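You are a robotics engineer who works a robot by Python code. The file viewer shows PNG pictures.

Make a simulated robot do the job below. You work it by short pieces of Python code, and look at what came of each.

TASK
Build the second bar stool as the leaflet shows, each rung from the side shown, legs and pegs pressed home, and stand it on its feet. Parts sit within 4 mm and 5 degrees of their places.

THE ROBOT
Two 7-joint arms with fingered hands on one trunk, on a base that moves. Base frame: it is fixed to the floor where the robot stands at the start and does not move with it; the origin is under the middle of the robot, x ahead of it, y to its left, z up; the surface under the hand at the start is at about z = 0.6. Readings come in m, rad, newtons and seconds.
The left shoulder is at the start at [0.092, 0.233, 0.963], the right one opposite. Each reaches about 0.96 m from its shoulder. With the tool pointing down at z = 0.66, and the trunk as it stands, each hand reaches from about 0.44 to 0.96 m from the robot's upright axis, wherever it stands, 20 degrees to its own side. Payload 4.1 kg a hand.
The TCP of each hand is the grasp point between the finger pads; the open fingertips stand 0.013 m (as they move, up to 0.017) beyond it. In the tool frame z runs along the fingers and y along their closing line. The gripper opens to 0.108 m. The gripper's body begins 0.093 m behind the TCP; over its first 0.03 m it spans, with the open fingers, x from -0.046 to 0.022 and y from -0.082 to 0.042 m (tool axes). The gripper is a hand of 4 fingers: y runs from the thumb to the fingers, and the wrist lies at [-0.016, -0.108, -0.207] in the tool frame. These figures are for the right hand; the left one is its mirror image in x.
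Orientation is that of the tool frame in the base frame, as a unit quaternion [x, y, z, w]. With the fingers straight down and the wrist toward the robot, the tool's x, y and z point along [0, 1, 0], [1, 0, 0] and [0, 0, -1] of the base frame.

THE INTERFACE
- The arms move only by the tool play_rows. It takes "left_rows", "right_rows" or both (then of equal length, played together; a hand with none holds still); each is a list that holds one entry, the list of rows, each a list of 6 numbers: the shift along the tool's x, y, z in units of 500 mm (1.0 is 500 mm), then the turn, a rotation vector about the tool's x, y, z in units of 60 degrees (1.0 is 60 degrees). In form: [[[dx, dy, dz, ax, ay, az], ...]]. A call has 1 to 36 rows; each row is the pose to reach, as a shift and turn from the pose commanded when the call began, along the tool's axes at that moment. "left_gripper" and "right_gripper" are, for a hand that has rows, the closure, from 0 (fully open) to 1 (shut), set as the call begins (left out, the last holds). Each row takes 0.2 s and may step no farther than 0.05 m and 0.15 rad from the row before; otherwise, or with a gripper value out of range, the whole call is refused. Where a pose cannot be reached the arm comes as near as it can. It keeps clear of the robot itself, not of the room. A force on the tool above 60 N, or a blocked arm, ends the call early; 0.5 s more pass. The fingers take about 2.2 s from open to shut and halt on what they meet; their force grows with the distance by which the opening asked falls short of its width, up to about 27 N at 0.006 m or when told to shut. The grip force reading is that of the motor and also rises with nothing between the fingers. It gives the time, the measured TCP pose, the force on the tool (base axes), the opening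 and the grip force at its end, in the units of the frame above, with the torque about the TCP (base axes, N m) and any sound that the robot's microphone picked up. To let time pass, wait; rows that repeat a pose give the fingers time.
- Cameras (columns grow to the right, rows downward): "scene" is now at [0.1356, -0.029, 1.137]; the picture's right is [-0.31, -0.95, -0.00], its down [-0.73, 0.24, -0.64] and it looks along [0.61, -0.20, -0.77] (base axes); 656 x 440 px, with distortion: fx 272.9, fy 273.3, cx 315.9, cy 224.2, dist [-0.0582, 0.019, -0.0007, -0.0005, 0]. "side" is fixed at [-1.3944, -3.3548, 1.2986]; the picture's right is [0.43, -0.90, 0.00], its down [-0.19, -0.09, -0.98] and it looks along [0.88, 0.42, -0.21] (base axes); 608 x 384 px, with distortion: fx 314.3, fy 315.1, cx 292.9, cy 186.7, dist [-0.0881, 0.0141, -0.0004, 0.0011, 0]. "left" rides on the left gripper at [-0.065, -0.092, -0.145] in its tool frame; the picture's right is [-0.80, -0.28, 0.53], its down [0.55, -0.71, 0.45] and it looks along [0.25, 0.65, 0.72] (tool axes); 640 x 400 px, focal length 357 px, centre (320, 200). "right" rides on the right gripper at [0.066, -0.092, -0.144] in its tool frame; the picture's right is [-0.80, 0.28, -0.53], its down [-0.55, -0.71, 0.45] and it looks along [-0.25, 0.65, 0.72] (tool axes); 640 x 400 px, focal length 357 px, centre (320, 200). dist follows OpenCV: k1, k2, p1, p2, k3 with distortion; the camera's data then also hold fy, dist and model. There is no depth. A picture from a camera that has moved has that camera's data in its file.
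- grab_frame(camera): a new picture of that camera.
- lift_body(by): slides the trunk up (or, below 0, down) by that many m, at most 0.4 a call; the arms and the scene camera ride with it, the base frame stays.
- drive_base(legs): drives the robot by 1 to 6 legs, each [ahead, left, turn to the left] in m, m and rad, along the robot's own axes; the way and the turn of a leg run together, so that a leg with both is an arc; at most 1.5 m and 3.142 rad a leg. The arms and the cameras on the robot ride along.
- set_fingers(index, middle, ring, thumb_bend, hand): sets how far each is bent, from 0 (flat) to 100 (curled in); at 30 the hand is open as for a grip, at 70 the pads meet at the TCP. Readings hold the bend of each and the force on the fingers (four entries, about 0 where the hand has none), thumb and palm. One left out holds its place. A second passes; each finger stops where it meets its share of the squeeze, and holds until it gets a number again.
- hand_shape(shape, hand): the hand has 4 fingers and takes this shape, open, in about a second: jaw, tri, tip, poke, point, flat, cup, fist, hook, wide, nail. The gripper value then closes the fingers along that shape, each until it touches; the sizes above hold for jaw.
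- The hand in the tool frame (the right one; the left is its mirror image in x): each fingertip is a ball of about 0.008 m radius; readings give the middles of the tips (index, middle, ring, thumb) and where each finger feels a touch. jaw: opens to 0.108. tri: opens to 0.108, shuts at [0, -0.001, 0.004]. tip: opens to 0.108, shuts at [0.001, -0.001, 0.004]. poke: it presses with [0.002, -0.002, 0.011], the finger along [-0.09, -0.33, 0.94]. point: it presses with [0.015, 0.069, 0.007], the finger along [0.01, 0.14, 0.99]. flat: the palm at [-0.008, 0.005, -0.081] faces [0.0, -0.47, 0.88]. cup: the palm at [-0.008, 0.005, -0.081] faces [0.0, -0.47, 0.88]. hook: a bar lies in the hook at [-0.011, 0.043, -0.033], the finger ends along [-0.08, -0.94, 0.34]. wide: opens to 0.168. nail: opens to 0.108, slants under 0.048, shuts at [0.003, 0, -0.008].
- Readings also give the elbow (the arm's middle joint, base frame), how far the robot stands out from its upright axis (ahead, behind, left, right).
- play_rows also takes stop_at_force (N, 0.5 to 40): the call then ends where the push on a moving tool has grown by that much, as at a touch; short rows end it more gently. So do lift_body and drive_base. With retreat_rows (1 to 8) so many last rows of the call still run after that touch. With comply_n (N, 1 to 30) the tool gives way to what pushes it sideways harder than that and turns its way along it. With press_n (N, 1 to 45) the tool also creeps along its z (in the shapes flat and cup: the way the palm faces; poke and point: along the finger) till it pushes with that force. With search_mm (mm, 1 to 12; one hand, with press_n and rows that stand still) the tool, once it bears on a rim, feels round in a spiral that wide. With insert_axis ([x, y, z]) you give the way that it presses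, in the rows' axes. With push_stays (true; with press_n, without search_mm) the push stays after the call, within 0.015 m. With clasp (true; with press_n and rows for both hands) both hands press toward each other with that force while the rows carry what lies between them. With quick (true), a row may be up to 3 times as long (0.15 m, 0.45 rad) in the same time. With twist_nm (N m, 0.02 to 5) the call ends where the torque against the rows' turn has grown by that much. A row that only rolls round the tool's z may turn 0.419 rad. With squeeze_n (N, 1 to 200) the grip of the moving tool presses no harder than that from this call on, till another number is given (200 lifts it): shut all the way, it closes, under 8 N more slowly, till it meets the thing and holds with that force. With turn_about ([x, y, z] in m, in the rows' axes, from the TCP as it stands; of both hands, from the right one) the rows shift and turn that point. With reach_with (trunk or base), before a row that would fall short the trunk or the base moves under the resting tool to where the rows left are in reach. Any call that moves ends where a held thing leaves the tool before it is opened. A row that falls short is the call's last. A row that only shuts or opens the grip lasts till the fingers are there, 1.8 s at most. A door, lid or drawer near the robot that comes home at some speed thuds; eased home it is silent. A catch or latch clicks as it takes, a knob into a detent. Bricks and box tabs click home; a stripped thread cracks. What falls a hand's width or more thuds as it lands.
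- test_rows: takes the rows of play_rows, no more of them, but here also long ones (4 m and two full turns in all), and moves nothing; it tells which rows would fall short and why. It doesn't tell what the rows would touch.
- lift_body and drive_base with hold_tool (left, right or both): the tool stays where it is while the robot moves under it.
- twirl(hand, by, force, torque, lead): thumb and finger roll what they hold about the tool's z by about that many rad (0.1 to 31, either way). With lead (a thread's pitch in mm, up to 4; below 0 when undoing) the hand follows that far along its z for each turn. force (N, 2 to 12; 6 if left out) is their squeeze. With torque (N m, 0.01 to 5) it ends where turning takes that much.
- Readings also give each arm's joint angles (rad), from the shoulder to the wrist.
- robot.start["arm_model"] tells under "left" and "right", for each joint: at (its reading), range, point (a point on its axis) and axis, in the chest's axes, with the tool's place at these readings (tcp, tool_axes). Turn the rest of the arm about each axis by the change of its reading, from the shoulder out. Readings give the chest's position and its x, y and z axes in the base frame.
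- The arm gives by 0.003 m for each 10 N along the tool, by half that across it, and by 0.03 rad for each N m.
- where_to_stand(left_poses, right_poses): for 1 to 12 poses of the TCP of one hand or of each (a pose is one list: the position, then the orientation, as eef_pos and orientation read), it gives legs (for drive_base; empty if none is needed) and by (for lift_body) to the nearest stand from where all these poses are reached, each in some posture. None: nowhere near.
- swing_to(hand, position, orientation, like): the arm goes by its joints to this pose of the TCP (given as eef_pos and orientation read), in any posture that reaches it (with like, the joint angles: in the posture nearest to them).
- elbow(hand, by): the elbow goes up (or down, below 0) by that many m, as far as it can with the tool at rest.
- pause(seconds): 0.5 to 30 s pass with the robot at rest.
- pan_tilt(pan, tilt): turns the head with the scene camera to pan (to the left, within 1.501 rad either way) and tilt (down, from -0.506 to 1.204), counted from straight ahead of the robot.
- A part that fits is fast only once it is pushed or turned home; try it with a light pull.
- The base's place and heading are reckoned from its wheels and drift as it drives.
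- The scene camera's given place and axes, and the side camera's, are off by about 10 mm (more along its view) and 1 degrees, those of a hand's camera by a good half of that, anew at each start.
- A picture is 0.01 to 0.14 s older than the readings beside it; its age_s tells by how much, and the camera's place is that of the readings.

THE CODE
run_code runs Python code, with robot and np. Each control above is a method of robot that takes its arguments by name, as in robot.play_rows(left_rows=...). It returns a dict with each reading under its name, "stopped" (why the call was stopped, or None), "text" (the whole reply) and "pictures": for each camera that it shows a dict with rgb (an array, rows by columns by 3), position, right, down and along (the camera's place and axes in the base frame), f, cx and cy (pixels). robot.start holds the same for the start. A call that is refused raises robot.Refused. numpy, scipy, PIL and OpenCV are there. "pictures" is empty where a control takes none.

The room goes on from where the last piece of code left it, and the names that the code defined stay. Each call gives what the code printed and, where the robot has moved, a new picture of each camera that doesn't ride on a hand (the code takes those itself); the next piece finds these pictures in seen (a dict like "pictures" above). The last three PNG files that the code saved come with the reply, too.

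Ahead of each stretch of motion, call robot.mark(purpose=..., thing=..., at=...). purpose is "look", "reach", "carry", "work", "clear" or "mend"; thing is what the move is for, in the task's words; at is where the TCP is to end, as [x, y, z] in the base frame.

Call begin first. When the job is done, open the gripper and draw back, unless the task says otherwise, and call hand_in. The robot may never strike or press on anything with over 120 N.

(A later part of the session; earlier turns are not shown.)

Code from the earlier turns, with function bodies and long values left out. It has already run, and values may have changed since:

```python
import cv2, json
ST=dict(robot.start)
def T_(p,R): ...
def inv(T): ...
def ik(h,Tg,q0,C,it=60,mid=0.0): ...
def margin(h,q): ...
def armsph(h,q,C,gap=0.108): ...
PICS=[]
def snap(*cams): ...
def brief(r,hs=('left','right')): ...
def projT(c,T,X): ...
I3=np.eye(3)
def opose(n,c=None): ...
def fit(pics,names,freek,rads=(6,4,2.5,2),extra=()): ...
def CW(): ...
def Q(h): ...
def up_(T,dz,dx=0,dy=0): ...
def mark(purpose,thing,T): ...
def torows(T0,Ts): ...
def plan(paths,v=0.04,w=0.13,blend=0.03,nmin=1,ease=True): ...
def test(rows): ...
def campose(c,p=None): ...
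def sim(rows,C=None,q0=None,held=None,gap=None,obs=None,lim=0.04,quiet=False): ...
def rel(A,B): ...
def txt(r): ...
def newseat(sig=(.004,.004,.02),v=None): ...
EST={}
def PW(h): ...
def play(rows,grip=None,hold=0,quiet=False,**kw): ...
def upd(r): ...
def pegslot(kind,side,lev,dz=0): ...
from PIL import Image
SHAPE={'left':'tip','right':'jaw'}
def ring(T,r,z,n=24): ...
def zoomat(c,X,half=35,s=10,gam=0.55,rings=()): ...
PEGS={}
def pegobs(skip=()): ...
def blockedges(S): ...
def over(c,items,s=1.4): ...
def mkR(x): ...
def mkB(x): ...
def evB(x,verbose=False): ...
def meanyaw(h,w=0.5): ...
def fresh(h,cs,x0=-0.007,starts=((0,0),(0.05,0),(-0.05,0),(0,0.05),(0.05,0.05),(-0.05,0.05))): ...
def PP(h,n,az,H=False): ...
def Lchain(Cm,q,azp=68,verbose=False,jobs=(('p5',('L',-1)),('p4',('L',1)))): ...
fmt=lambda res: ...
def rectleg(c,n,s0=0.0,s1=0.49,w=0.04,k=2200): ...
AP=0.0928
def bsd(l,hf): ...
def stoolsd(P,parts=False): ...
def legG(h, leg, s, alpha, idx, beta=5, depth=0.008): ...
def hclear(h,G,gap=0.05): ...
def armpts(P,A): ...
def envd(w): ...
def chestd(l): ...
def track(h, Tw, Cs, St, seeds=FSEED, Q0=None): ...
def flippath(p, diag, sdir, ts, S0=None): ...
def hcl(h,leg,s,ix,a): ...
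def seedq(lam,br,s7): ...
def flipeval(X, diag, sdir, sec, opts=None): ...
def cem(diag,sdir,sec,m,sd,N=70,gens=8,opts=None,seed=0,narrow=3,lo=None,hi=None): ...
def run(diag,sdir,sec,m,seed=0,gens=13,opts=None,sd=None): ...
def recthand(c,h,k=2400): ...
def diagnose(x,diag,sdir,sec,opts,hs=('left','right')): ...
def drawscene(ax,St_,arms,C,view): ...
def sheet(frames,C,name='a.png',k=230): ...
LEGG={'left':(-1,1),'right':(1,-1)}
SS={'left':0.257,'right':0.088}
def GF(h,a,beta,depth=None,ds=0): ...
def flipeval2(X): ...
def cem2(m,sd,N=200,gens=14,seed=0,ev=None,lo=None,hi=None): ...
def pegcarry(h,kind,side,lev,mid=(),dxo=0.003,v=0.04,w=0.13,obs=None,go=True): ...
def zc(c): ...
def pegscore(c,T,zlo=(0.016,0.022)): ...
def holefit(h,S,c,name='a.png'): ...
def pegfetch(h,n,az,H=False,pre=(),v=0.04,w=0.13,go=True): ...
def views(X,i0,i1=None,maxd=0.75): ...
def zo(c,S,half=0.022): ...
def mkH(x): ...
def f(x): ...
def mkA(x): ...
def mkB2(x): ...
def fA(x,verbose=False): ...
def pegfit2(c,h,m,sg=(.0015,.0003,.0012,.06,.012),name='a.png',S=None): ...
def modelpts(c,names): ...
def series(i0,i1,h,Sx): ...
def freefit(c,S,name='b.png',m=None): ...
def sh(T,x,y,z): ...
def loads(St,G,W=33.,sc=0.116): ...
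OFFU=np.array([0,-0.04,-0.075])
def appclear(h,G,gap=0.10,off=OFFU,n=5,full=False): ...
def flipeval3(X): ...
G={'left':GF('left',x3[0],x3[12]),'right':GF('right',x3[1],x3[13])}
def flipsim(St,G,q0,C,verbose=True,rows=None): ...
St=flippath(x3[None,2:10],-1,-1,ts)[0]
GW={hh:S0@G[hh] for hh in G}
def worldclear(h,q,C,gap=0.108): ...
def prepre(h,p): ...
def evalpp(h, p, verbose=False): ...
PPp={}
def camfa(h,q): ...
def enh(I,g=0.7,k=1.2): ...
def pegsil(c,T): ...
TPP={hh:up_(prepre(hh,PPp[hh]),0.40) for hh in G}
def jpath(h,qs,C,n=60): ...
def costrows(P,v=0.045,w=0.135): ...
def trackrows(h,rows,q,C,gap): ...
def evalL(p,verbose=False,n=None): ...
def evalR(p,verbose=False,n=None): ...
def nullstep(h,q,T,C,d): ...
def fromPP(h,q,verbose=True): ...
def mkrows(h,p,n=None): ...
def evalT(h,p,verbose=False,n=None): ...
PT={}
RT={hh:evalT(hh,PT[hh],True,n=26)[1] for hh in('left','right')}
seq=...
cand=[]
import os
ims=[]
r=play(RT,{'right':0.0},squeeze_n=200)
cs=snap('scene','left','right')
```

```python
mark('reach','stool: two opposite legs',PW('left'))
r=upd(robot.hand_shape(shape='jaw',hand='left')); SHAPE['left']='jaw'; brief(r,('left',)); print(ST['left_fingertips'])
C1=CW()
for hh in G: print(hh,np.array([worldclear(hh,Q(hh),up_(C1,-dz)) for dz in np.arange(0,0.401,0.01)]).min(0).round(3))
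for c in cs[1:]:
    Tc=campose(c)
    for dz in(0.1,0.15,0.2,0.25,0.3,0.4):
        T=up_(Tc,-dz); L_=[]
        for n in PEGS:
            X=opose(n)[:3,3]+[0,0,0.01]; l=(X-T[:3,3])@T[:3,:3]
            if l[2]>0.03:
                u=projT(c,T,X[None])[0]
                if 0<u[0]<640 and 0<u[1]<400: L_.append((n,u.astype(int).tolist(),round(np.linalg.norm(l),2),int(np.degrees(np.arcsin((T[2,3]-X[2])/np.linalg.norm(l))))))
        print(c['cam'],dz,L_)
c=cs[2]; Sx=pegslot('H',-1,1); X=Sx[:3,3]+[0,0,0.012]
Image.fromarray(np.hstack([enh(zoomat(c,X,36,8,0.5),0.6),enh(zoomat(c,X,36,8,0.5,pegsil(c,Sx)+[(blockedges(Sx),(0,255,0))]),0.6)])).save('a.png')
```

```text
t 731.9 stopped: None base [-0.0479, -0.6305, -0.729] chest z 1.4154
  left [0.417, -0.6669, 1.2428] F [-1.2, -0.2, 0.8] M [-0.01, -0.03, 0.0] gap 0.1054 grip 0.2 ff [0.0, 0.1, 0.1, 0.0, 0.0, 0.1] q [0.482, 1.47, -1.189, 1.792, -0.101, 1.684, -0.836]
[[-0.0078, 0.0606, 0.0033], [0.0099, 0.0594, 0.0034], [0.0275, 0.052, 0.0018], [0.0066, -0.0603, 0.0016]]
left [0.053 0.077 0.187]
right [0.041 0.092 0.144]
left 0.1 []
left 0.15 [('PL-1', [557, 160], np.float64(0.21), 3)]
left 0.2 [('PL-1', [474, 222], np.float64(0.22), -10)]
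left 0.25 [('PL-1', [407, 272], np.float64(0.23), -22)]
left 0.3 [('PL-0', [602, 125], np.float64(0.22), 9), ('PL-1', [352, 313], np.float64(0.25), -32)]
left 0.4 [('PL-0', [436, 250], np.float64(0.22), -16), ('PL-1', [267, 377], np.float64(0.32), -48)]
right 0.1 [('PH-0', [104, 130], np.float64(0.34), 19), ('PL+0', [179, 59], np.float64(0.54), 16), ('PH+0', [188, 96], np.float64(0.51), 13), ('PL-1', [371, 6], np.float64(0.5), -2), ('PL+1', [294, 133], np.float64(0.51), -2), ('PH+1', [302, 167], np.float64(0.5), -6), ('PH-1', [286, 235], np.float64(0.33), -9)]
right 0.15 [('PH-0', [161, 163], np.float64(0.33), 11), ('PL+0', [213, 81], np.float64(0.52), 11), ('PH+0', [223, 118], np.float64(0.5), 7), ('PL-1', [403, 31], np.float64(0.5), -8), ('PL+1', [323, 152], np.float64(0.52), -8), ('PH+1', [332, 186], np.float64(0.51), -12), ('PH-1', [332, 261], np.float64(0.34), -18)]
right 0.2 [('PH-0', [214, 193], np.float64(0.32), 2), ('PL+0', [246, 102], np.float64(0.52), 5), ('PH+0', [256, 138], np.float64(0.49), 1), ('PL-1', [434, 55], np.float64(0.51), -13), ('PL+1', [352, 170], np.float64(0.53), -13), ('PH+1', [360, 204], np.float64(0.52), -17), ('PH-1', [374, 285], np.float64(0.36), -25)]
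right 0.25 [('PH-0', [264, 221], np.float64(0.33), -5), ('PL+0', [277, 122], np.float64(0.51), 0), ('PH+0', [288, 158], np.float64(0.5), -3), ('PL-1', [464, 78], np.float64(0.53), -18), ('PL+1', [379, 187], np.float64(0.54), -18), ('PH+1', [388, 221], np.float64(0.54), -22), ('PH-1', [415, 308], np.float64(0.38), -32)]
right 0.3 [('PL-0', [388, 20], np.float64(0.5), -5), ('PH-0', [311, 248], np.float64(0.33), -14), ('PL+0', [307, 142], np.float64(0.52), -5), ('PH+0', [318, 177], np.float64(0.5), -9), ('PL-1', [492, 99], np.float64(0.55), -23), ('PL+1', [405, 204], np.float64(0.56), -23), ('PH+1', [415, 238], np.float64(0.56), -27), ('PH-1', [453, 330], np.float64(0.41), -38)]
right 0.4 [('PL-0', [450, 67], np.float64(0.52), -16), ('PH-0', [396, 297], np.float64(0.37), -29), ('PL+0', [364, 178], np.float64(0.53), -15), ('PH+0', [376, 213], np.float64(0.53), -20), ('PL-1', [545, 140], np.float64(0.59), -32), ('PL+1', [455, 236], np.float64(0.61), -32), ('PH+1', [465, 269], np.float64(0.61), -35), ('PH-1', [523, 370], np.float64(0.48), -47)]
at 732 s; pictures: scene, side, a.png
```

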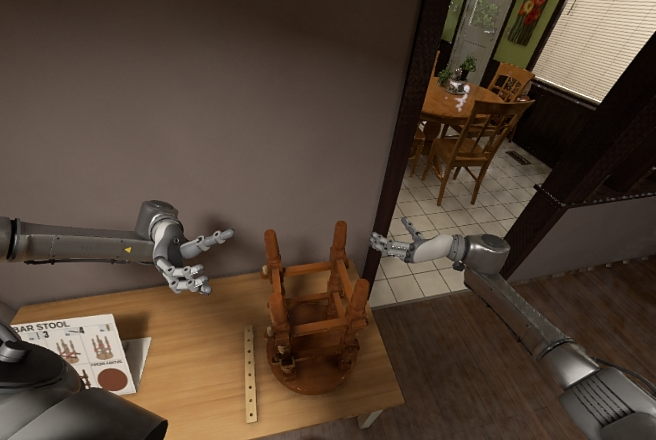

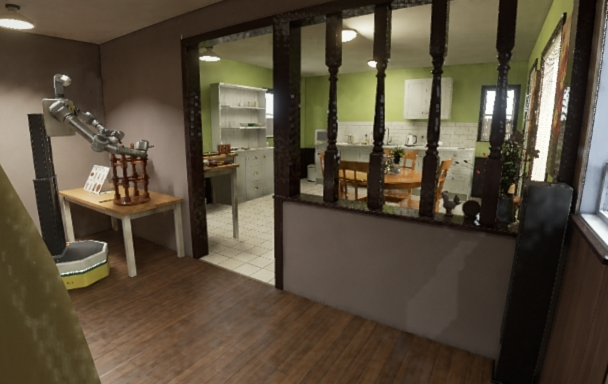

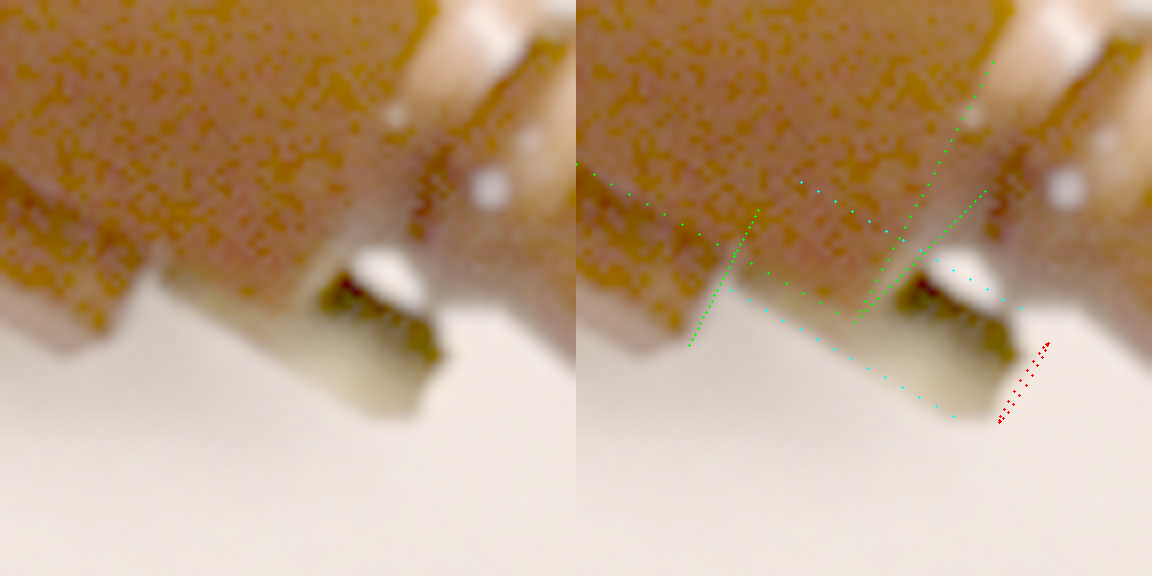

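```python
mark('reach','stool: two opposite legs',up_(PW('left'),-0.15))
r=upd(robot.lift_body(by=-0.15)); EST.clear(); brief(r,('left','right'))
cs=snap('scene','left','right'); fit(cs,None,[],(3,2,2))
def pegviews(cs,lst,name='a.png',k=7):
    ims=[]
    for ci,n in lst:
        c=cs[ci]; Sx=pegslot(*PEGS[n]); X=Sx[:3,3]+[0,0,0.012]; d=np.linalg.norm(campose(c)[:3,3]-X); R=int(0.032*c['f']/d); kk=max(2,int(round(200/R)))
        I=np.vstack([enh(zoomat(c,X,R,kk,0.5),0.65,1.1),enh(zoomat(c,X,R,kk,0.5,pegsil(c,Sx)+[(blockedges(Sx),(0,255,0))]),0.65,1.1)]); ims.append(np.array(Image.fromarray(I).resize((400,800),Image.BICUBIC)))
    Image.fromarray(np.hstack(ims)).save(name)
pegviews(cs,[(1,'PL-1'),(2,'PH-0'),(2,'PL+1'),(2,'PH+1')])
Image.fromarray(np.vstack([cs[1]['rgb'],cs[2]['rgb']])).save('b.png')
```

```text
t 734.3 stopped: None base [-0.0479, -0.6305, -0.729] chest z 1.2678
  left [0.4182, -0.6676, 1.0938] F [0.9, 1.0, 0.0] M [-0.02, 0.0, -0.01] gap 0.1058 grip 0.0 ff [0.1, 0.0, 0.1, 0.1, 0.0, 0.0] q [0.483, 1.468, -1.192, 1.789, -0.103, 1.686, -0.838]
  right [0.4496, -1.0884, 0.9604] F [-0.5, 0.0, -0.3] M [-0.02, -0.03, -0.03] gap 0.1057 grip 0.2 ff [0.0, 0.0, 0.0, 0.0, 0.0, 0.0] q [0.698, 0.503, -0.791, 1.049, -0.661, 1.134, -0.18]
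pics [(576, 'scene'), (577, 'left'), (578, 'right')]
median resid 0.44 px 1637
at 734 s; pictures: scene, side, a.png, b.png
```

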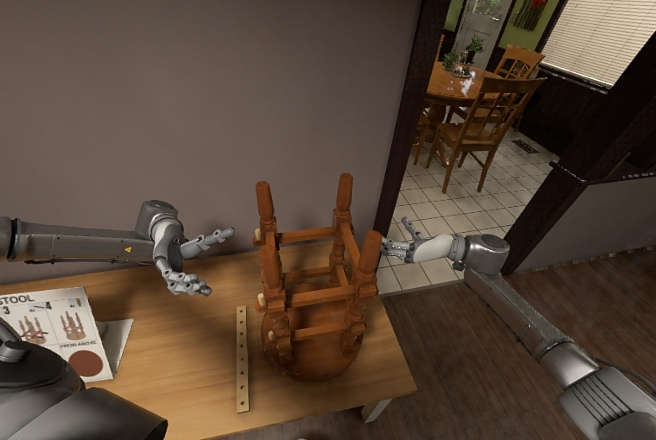

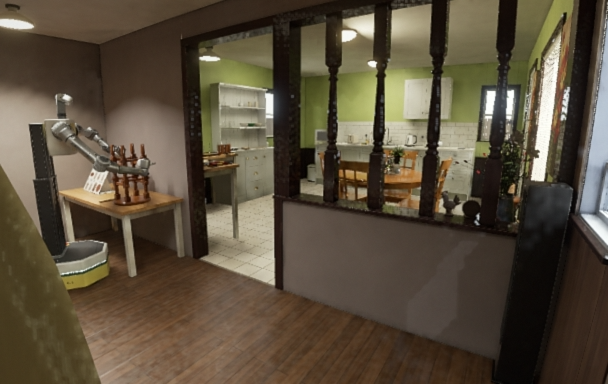

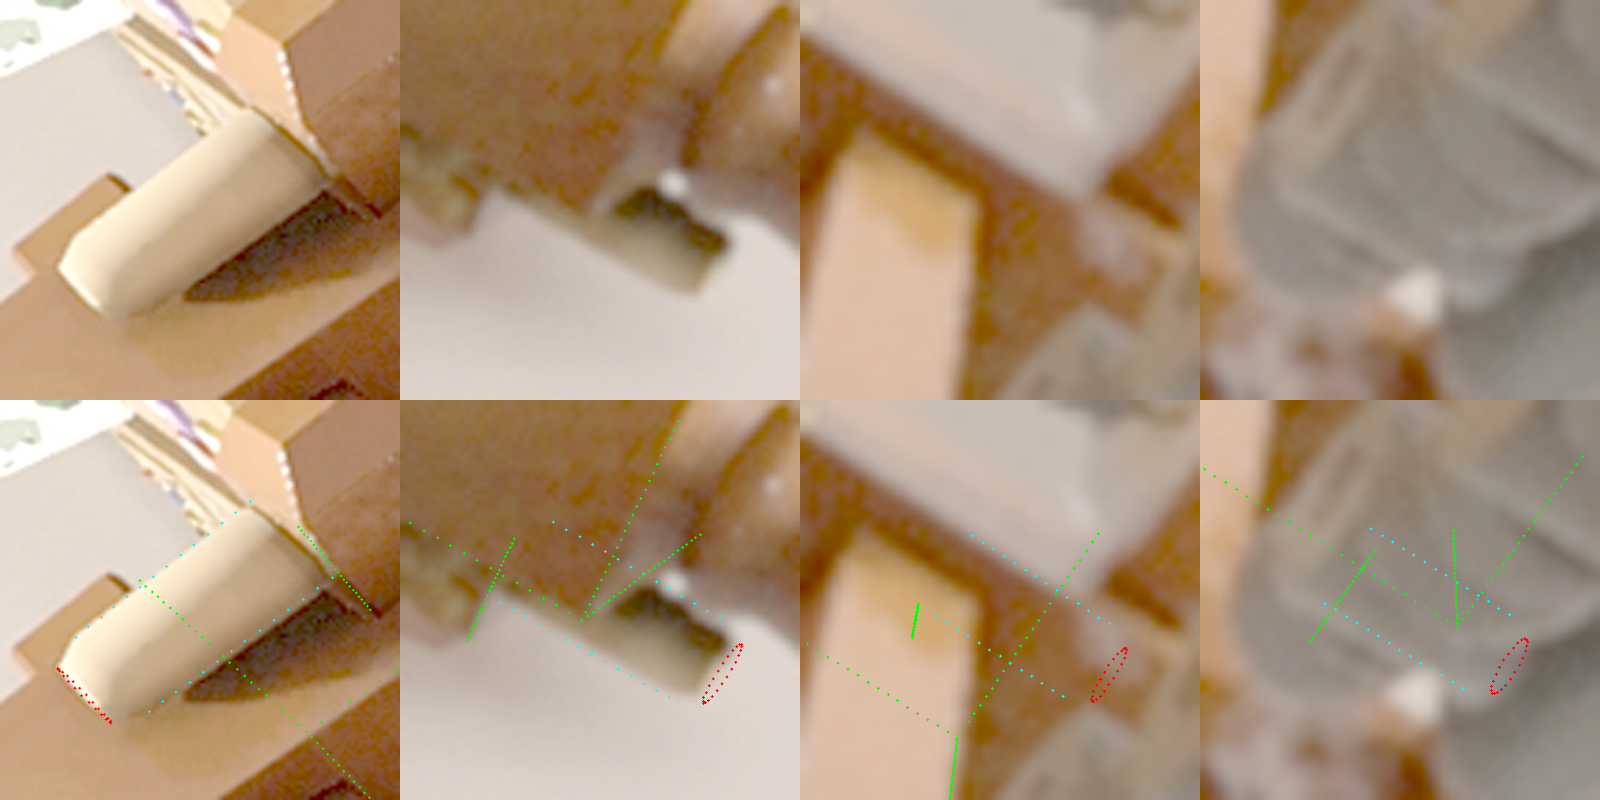

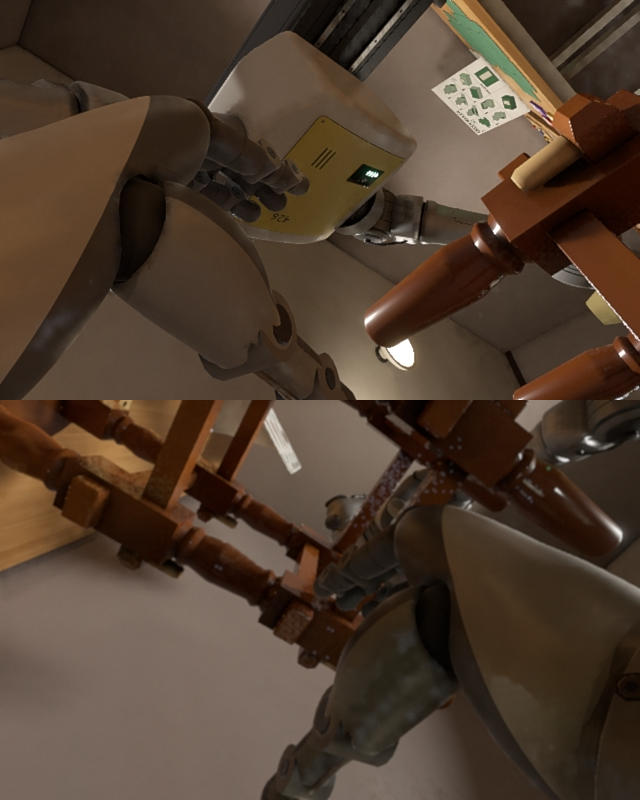

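```python
mark('reach','stool: two opposite legs',up_(PW('left'),-0.25))
r=upd(robot.lift_body(by=-0.25)); EST.clear(); brief(r,('left','right'))
cs=snap('scene','left','right'); fit(cs,None,[],(3,2,2))
pegviews(cs,[(1,'PL-0'),(2,'PH-0')])
for hh in G: print(hh,rel(prepre(hh,PPp[hh]),PW(hh)))
Image.fromarray(np.vstack([cs[1]['rgb'],cs[2]['rgb']])).save('b.png'); print(CW().round(4))
```

```text
t 737.8 stopped: None base [-0.0479, -0.6305, -0.729] chest z 1.0181
  left [0.4189, -0.6678, 0.8434] F [0.2, -0.3, 0.1] M [0.01, 0.01, 0.0] gap 0.1058 grip 0.1 ff [0.0, 0.0, 0.0, 0.1, 0.0, 0.1] q [0.485, 1.468, -1.19, 1.789, -0.101, 1.686, -0.834]
  right [0.4495, -1.0883, 0.7123] F [0.2, 0.8, -0.5] M [-0.02, -0.02, 0.01] gap 0.1057 grip 0.1 ff [0.0, 0.1, 0.0, 0.0, 0.0, 0.1] q [0.698, 0.503, -0.789, 1.047, -0.663, 1.136, -0.178]
pics [(579, 'scene'), (580, 'left'), (581, 'right')]
median resid 0.37 px 1539
left [ 0.28  1.44  2.75 -0.04 -0.17 -0.03]
right [-0.79 -2.34 -0.52  0.22  0.08  0.05]
[[ 0.87    0.4931  0.0036 -0.3041]
 [-0.4931  0.87   -0.0007 -1.0496]
 [-0.0035 -0.0012  1.      1.0181]
 [ 0.      0.      0.      1.    ]]
at 738 s; pictures: scene, side, a.png, b.png
```

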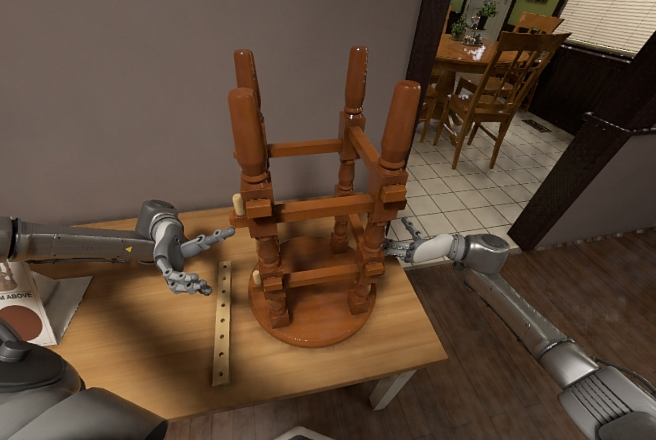

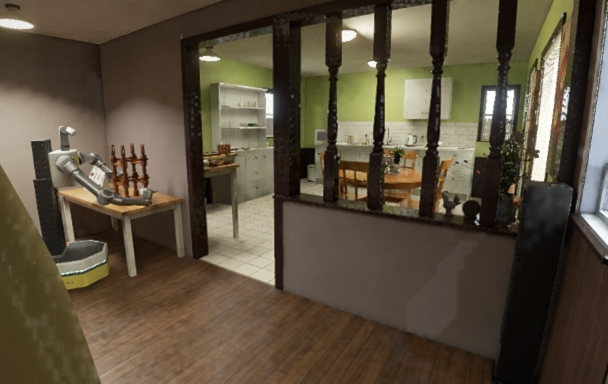

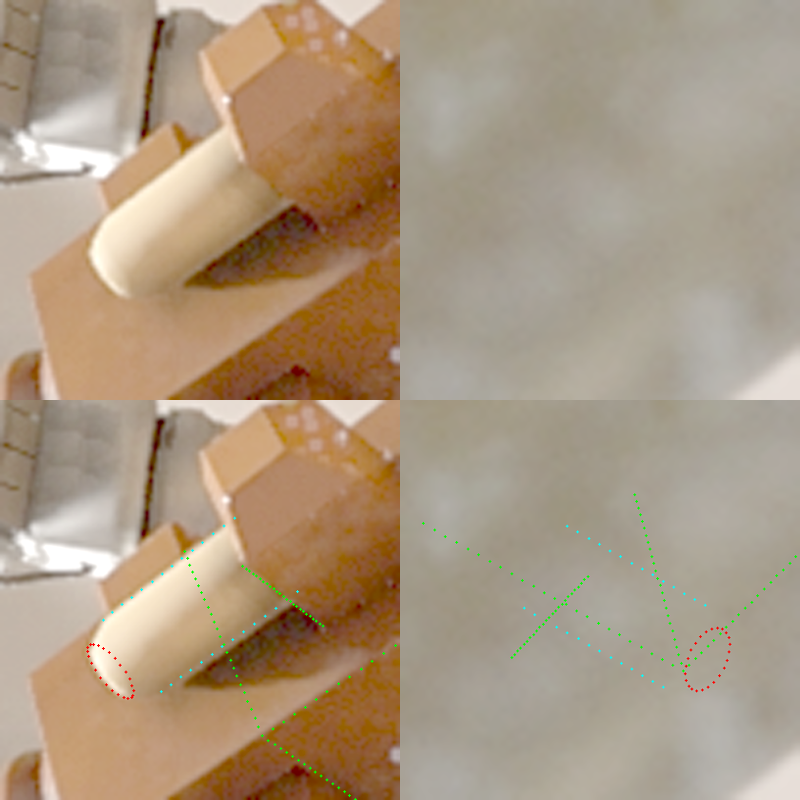

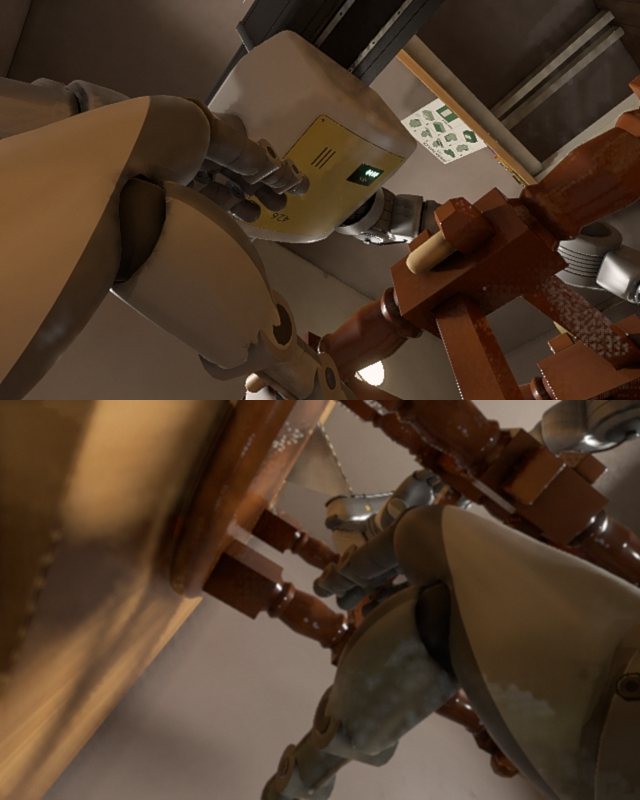

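```python
print(ST['left_fingertips'],ST['right_fingertips'])
CF=CW(); S0=opose('S'); S0i=inv(S0); GW={hh:S0@G[hh] for hh in G}
RA=plan({hh:[GW[hh]@T_(OFFU*0.9,I3),GW[hh]] for hh in G},v=0.025,w=0.1,blend=0.025)
for hh in G:
    q=Q(hh); o=[]
    for T in RA[hh]:
        q=ik(hh,T,q,CF,20)[0]; cs_,rs_=armsph(hh,q,CF,0.106); D=stoolsd(cs_@S0i[:3,:3].T+S0i[:3,3],True)-rs_[:,None]; o.append((D[:,:4].min(),D[:,4].min(),(envd(cs_)-rs_).min(),margin(hh,q)))
    print(hh,len(o)); print((np.array(o).T*[[1000],[1000],[1000],[100]]).round(0)); print(q.round(2))
r=test(RA)
ims=[]
for c in cs:
    pts=[(np.vstack([ring(S0@T_([LEGG[hh][0]*AP,LEGG[hh][1]*AP,SS[hh]],I3),0.0177,0) for hh in G]),(0,255,0))]+[(modelpts(c),(255,255,0))] if False else [(np.vstack([ring(S0@T_([LEGG[hh][0]*AP,LEGG[hh][1]*AP,z],I3),r_,0) for hh in G for z,r_ in((SS[hh],0.0177),(SS[hh]-0.022,0.0138),(SS[hh]+0.025,0.0135))]),(0,255,0))]
    ims.append(over(c,pts,1.5)[:600,:960])
Image.fromarray(np.vstack(ims[1:])).save('a.png')
```

```text
[[-0.0078, 0.0606, 0.0033], [0.0104, 0.061, 0.0037], [0.028, 0.0619, -0.0007], [0.0071, -0.0609, 0.0017]] [[0.0088, 0.0594, 0.0038], [-0.0091, 0.0607, 0.0046], [-0.0282, 0.0626, 0.0], [-0.0083, -0.062, 0.0017]]
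left 8
[[ 45.  33.  29.  17.  17.  23.  22.  19.]
 [ 59.  43.  31.  31.  34.  28.  26.  27.]
 [ 78.  82.  89.  99. 102. 106. 108. 109.]
 [ 33.  35.  38.  42.  48.  55.  57.  55.]]
[ 0.63  1.32 -1.17  1.96 -0.07  1.39 -0.66]
right 8
[[ 49.  35.  28.  20.  16.  23.  26.  23.]
 [121. 112. 107. 102.  99.  99. 102. 100.]
 [ 91.  78.  60.  45.  34.  28.  27.  26.]
 [ 89.  88.  86.  83.  79.  75.  72.  71.]]
[ 0.74  0.3  -0.86  1.05 -0.74  0.93 -0.15]
  test: every row is in reach
left fingertips at the last pose, as now bent (base frame): [[0.305, -0.738, 0.877], [0.307, -0.734, 0.895], [0.311, -0.726, 0.911], [0.409, -0.802, 0.891]]
right fingertips at the last pose, as now bent (base frame): [[0.516, -0.909, 0.699], [0.517, -0.907, 0.717], [0.514, -0.907, 0.736], [0.545, -1.027, 0.716]]
at 738 s; pictures: scene, side, a.png
```

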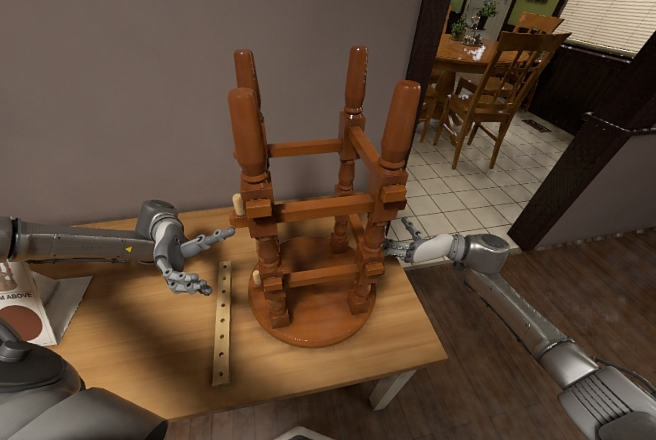

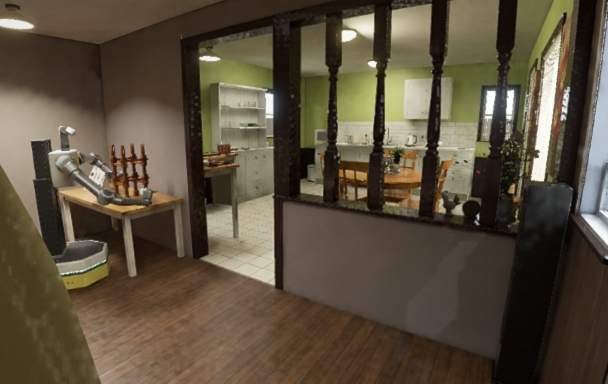

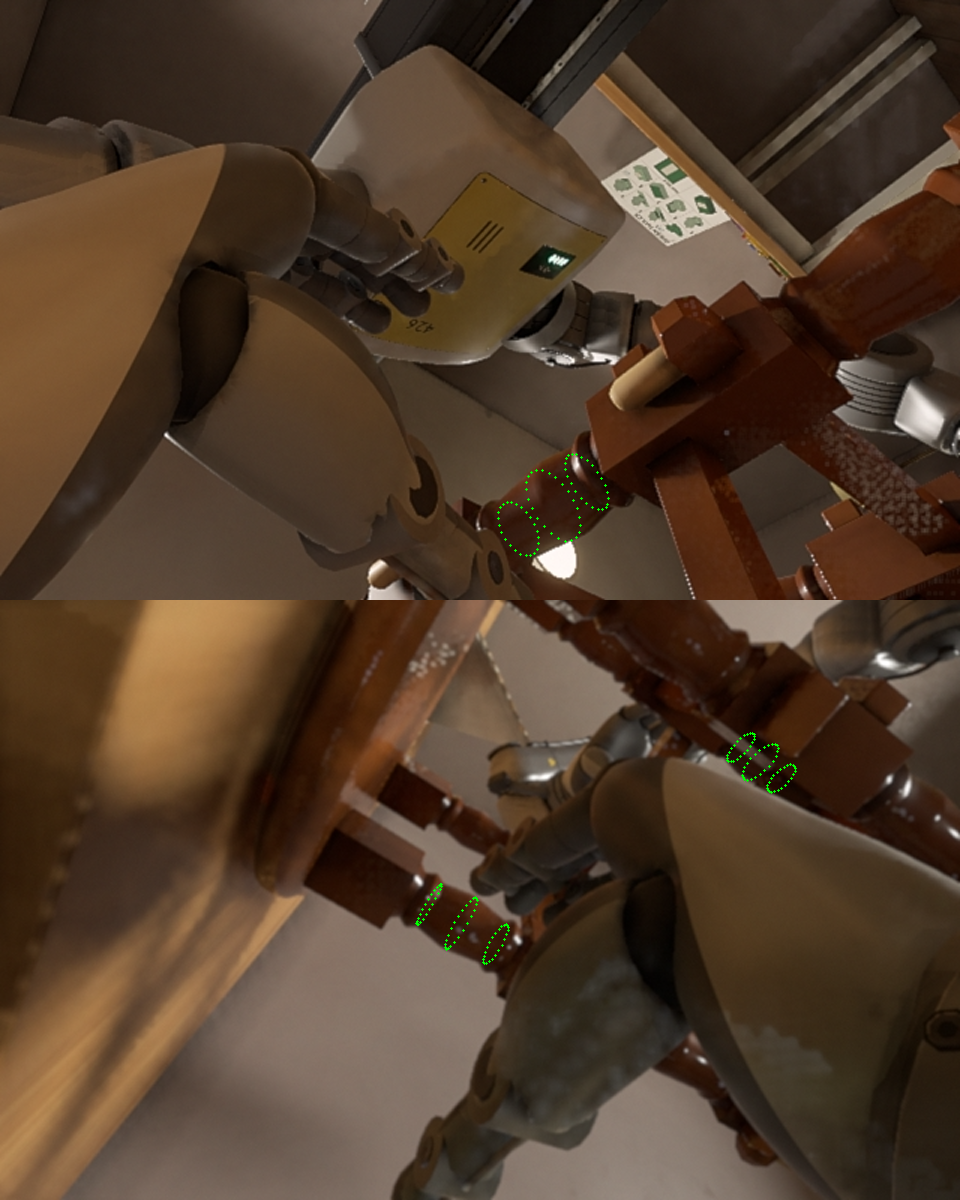

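```python
RA=plan({hh:[GW[hh]@T_(OFFU*0.9,I3),GW[hh]] for hh in G},v=0.017,w=0.08,blend=0.025)
mark('reach','stool: two opposite legs',GW['left']); r=play(RA)
cs=snap('scene','left','right'); fit(cs,None,[],(3,2,2))
for hh in G:
    print(hh,rel(GW[hh],PW(hh)),'leg in tool frame',((inv(PW(hh))@S0@np.array([LEGG[hh][0]*AP,LEGG[hh][1]*AP,SS[hh],1]))[:3]*1000).round(1))
ims=[]
for c in cs:
    pts=[(np.vstack([ring(S0@T_([LEGG[hh][0]*AP,LEGG[hh][1]*AP,z],I3),r_,0) for hh in G for z,r_ in((SS[hh],0.0177),(SS[hh]-0.022,0.0138),(SS[hh]+0.025,0.0135))]),(0,255,0))]
    ims.append(over(c,pts,1.5)[:600,:960])
Image.fromarray(np.vstack(ims[1:])).save('a.png')
```

```text
t 741.1 stopped: None base [-0.0479, -0.6305, -0.729] chest z 1.0176
  left [0.3583, -0.767, 0.8856] F [0.3, 0.0, 0.8] M [0.02, 0.0, -0.03] gap 0.1058 grip 0.1 ff [0.1, 0.1, 0.0, 0.0, 0.1, 0.0] q [0.625, 1.33, -1.166, 1.969, -0.072, 1.386, -0.667]
  right [0.5265, -0.9679, 0.707] F [-0.2, 0.2, -0.2] M [-0.02, 0.01, 0.02] gap 0.1057 grip 0.2 ff [0.1, 0.0, 0.1, 0.0, 0.1, 0.1] q [0.738, 0.3, -0.864, 1.056, -0.738, 0.923, -0.143]
  err left [ -1.1   0.2  -1.1   2.    2.4 -10.2]
  err right [-0.7  0.2  2.1 -1.1 -2.5  0.7]
[]
pics [(582, 'scene'), (583, 'left'), (584, 'right')]
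median resid 0.40 px 1649
left [ 0.36 -0.09 -0.16  0.28  0.16  0.11] leg in tool frame [  9.2  -2.  -18.8]
right [ 2.58 -1.12 -0.94  0.28  0.1   0.09] leg in tool frame [-12.1  -0.9 -18.1]
at 741 s; pictures: scene, side, a.png
```

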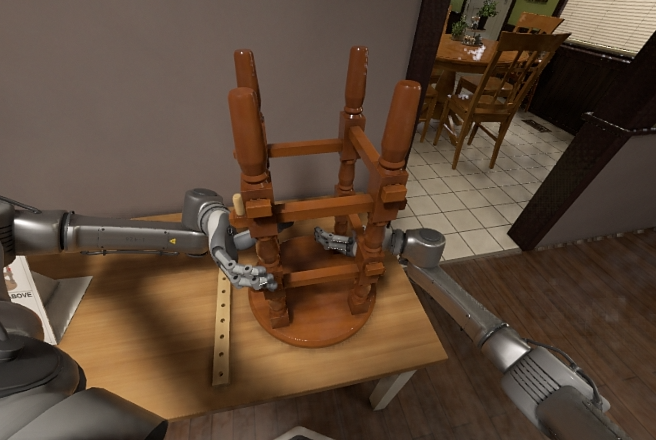

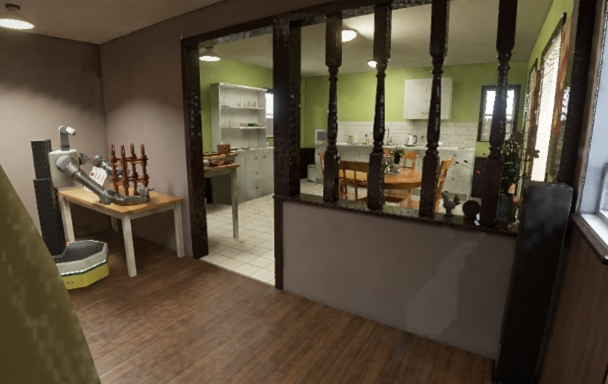

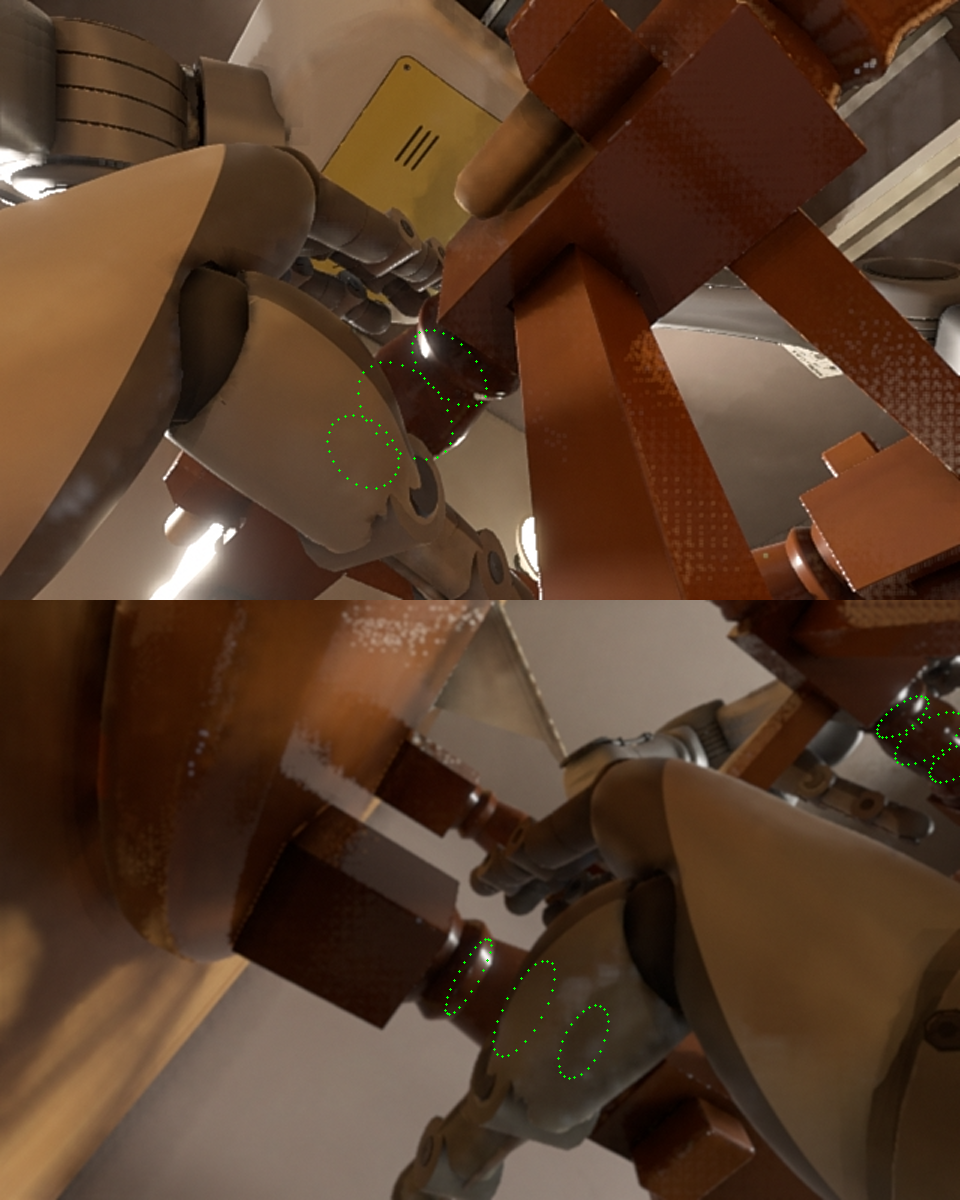

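```python
seq={hh:[T@G[hh] for T in St[0::2]]+[up_(St[-1]@G[hh],-0.036)] for hh in G}
r=robot.test_rows(**{hh+'_rows':[torows(PW(hh),seq[hh])] for hh in G}); print(r['text'][:200])
T0={hh:PW(hh) for hh in G}; T1={'left':T0['left'],'right':up_(T0['right'],0.002)}
mark('reach','stool: two opposite legs',T1['left'])
r=play({hh:[T1[hh]] for hh in G},{'left':1.0,'right':1.0},hold=2,squeeze_n=200)
for hh in G: print(hh,ST[hh+'_fingertips'],ST.get(hh+'_touch'),ST[hh+'_bend'])
k=newseat(); cs=snap('scene','left','right'); fit(cs,None,[k],(4,3,2,2)); print(rel(S0,opose('S')))
for hh in G:
    print(hh,'leg in tool frame',((inv(PW(hh))@opose('S')@np.array([LEGG[hh][0]*AP,LEGG[hh][1]*AP,SS[hh],1]))[:3]*1000).round(1))
Image.fromarray(np.vstack([cv2.resize(c['rgb'],None,fx=1.5,fy=1.5,interpolation=cv2.INTER_CUBIC)[:600,:960] for c in cs[1:]])).save('a.png')
Image.fromarray(cs[0]['rgb'][170:330,170:460]).resize((1160,640),Image.BICUBIC).save('b.png')
```

```text
every row is in reach
left fingertips at the last pose, as now bent (base frame): [[0.54, -0.968, 0.834], [0.543, -0.965, 0.816], [0.548, -0.959, 0.8], [0.445, -0.892, 0.819]]
right fingertips at the 
t 742.2 stopped: None base [-0.0479, -0.6305, -0.729] chest z 1.0176
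  left [0.3584, -0.767, 0.8856] F [-0.4, 0.2, 0.2] M [-0.03, -0.03, -0.01] gap 0.0833 grip 0.1 ff [0.1, 0.0, 0.0, 0.0, 0.0, 0.0] q [0.623, 1.33, -1.166, 1.969, -0.072, 1.386, -0.667]
  right [0.5269, -0.9672, 0.709] F [-0.1, 0.8, -1.4] M [0.03, 0.02, -0.02] gap 0.0801 grip 0.1 ff [0.0, 0.0, 0.1, 0.1, 0.0, 0.0] q [0.74, 0.302, -0.866, 1.061, -0.74, 0.92, -0.138]
  err left [-1.   0.4 -0.8 -1.   0.6 -6.7]
  err right [-1.4 -2.1 -0.4 -0.8 -0.4 -4.3]
['left_mean force: [-0.26, -0.02, -0.45]', 'right_mean force: [0.32, -0.01, 0.15]']
left [[-0.0069, 0.0471, 0.004], [0.0096, 0.0468, 0.0043], [0.0285, 0.0466, -0.0003], [0.006, -0.0492, 0.003]] None [41.0, 41.0, 41.0, 38.0]
right [[0.0083, 0.0482, 0.0055], [-0.0099, 0.0475, 0.0043], [-0.0277, 0.0473, 0.0007], [-0.0053, -0.0468, 0.003]] None [40.0, 41.0, 41.0, 41.0]
pics [(585, 'scene'), (586, 'left'), (587, 'right')]
median resid 0.34 px 1652
[0.26 2.13 0.   0.   0.   0.48]
left leg in tool frame [  9.2  -1.6 -18.7]
right leg in tool frame [-10.1  -0.7 -17.8]
at 743 s; pictures: scene, side, a.png, b.png
```

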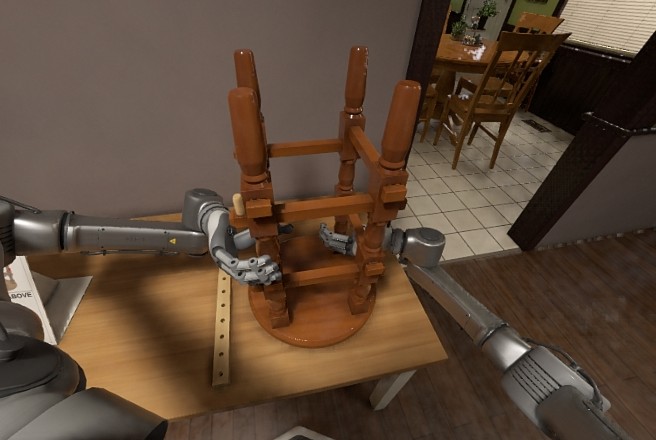

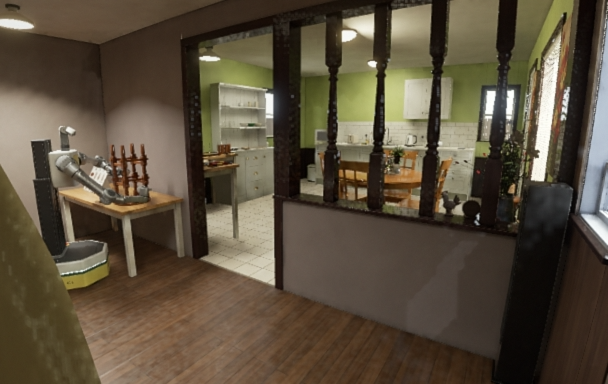

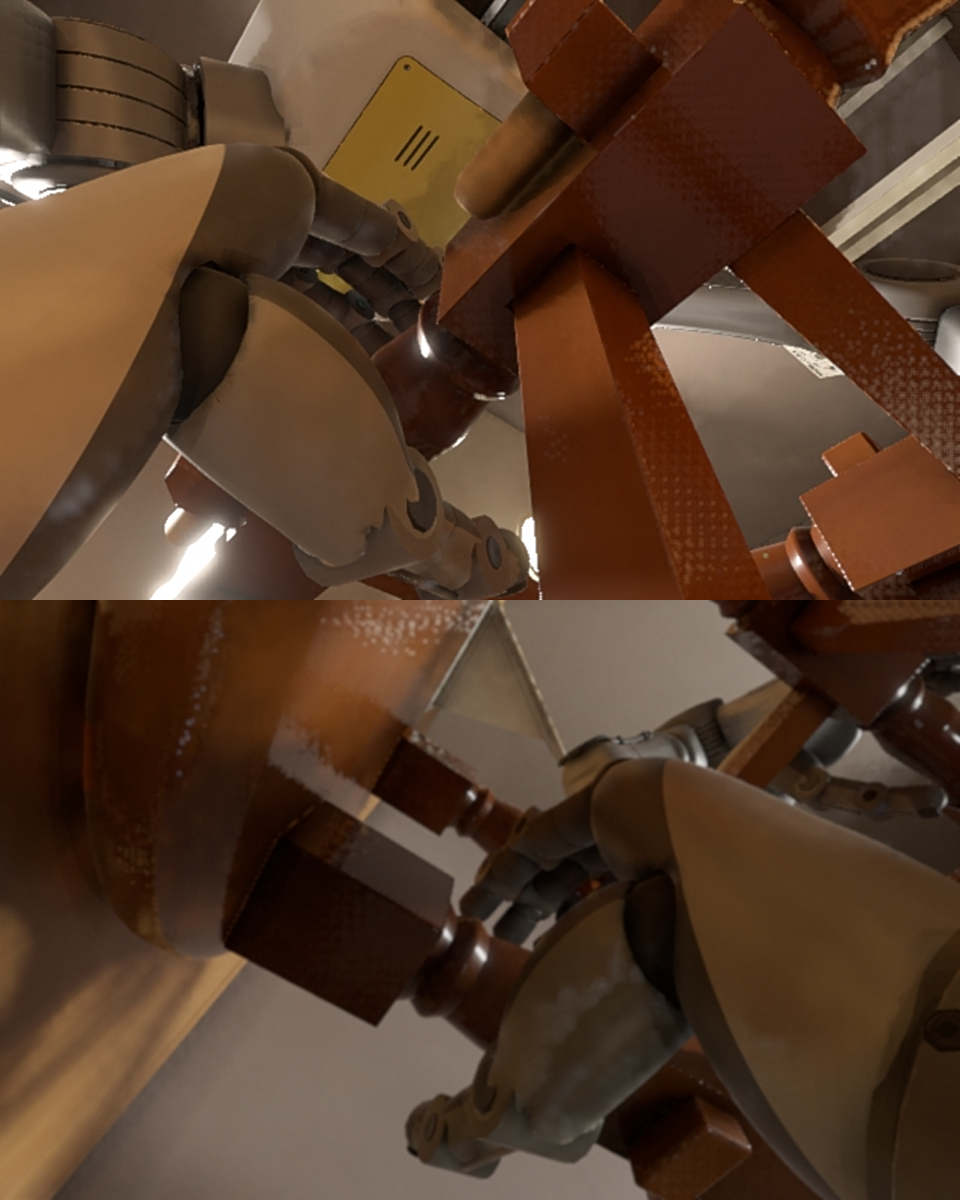

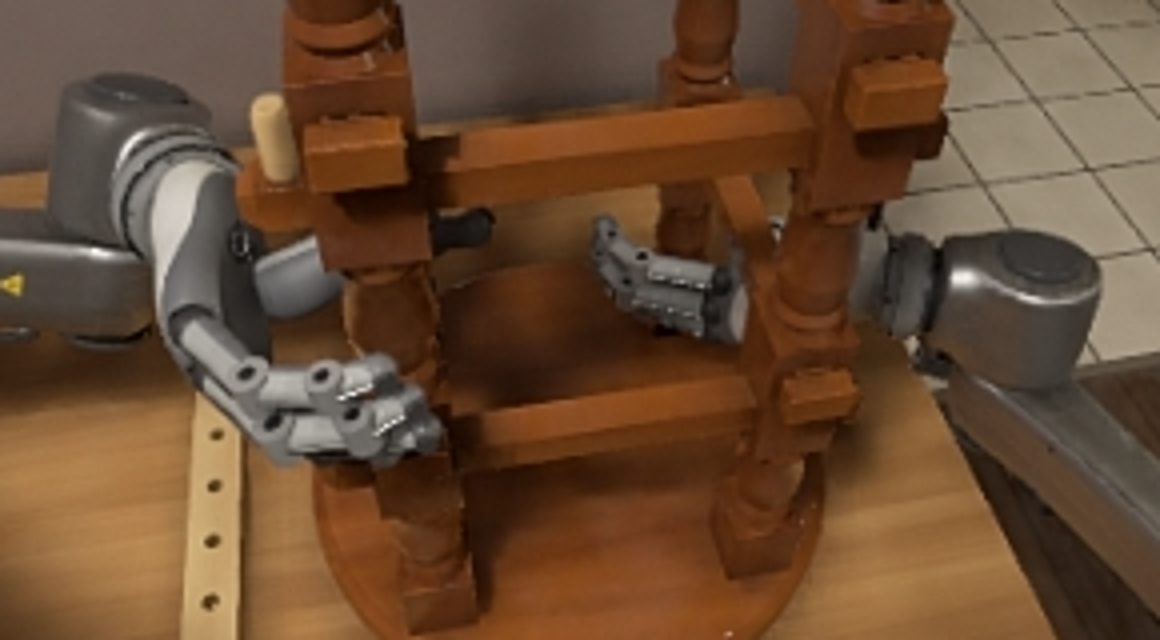

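```python
Z=[[[0.]*6]*3]
r=upd(robot.play_rows(left_rows=Z,right_rows=Z,left_gripper=1.0,right_gripper=1.0)); r.pop('pictures',None); brief(r,('left','right')); txt(r)
for hh in G: print(hh,ST[hh+'_fingertips'],ST.get(hh+'_touch'),ST[hh+'_bend'])
Sprev=opose('S'); k=newseat(); cs=snap('scene','left','right'); fit(cs,None,[k],(4,3,2,2)); print(rel(Sprev,opose('S')))
for hh in G:
    print(hh,'leg in tool frame',((inv(PW(hh))@opose('S')@np.array([LEGG[hh][0]*AP,LEGG[hh][1]*AP,SS[hh],1]))[:3]*1000).round(1))
Image.fromarray(np.vstack([cv2.resize(c['rgb'],None,fx=1.5,fy=1.5,interpolation=cv2.INTER_CUBIC)[:600,:960] for c in cs[1:]])).save('a.png')
Image.fromarray(cs[0]['rgb'][170:330,170:460]).resize((1160,640),Image.BICUBIC).save('b.png')
```

```text
t 745.5 stopped: None base [-0.0479, -0.6305, -0.729] chest z 1.0179
  left [0.3575, -0.7706, 0.8848] F [-3.7, -5.3, 2.5] M [0.21, 0.07, -0.18] gap 0.0109 grip 26.8 ff [23.8, 4.7, 3.2, 0.0, 30.9, 0.0] q [0.628, 1.326, -1.168, 1.97, -0.07, 1.384, -0.658]
  right [0.5299, -0.9673, 0.7087] F [6.9, -0.8, 0.5] M [0.07, 0.15, 0.13] gap 0.0106 grip 26.7 ff [20.8, 5.5, 3.8, 0.0, 30.8, 0.0] q [0.747, 0.298, -0.866, 1.051, -0.738, 0.923, -0.14]
['left_mean force: [-3.1, -3.12, 1.54]', 'right_mean force: [4.57, 0.55, 0.62]']
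left [[-0.01, 0.0081, 0.0045], [0.0102, 0.0043, 0.002], [0.0284, 0.0148, 0.0003], [-0.0002, -0.0151, 0.001]] [[-0.0119, 0.0154, -0.0216], [0.0112, 0.0104, -0.0073], [0.0269, 0.011, -0.0034], [0.0004, -0.0201, -0.0222]] [70.0, 71.0, 65.0, 62.0]
right [[0.0086, 0.0102, 0.0036], [-0.0104, 0.0062, 0.0032], [-0.0278, 0.0103, -0.0001], [-0.0005, -0.0174, 0.0014]] [[0.0107, 0.0155, -0.0119], [-0.01, 0.009, -0.0047], [-0.0273, 0.0078, -0.0066], [-0.0002, -0.0164, -0.0098]] [68.0, 71.0, 69.0, 62.0]
pics [(588, 'scene'), (589, 'left'), (590, 'right')]
median resid 0.32 px 1638
[-0.1   0.13  0.    0.    0.    0.08]
left leg in tool frame [  9.4  -1.  -22.4]
right leg in tool frame [ -9.5   0.2 -19.7]
at 746 s; pictures: scene, side, a.png, b.png
```

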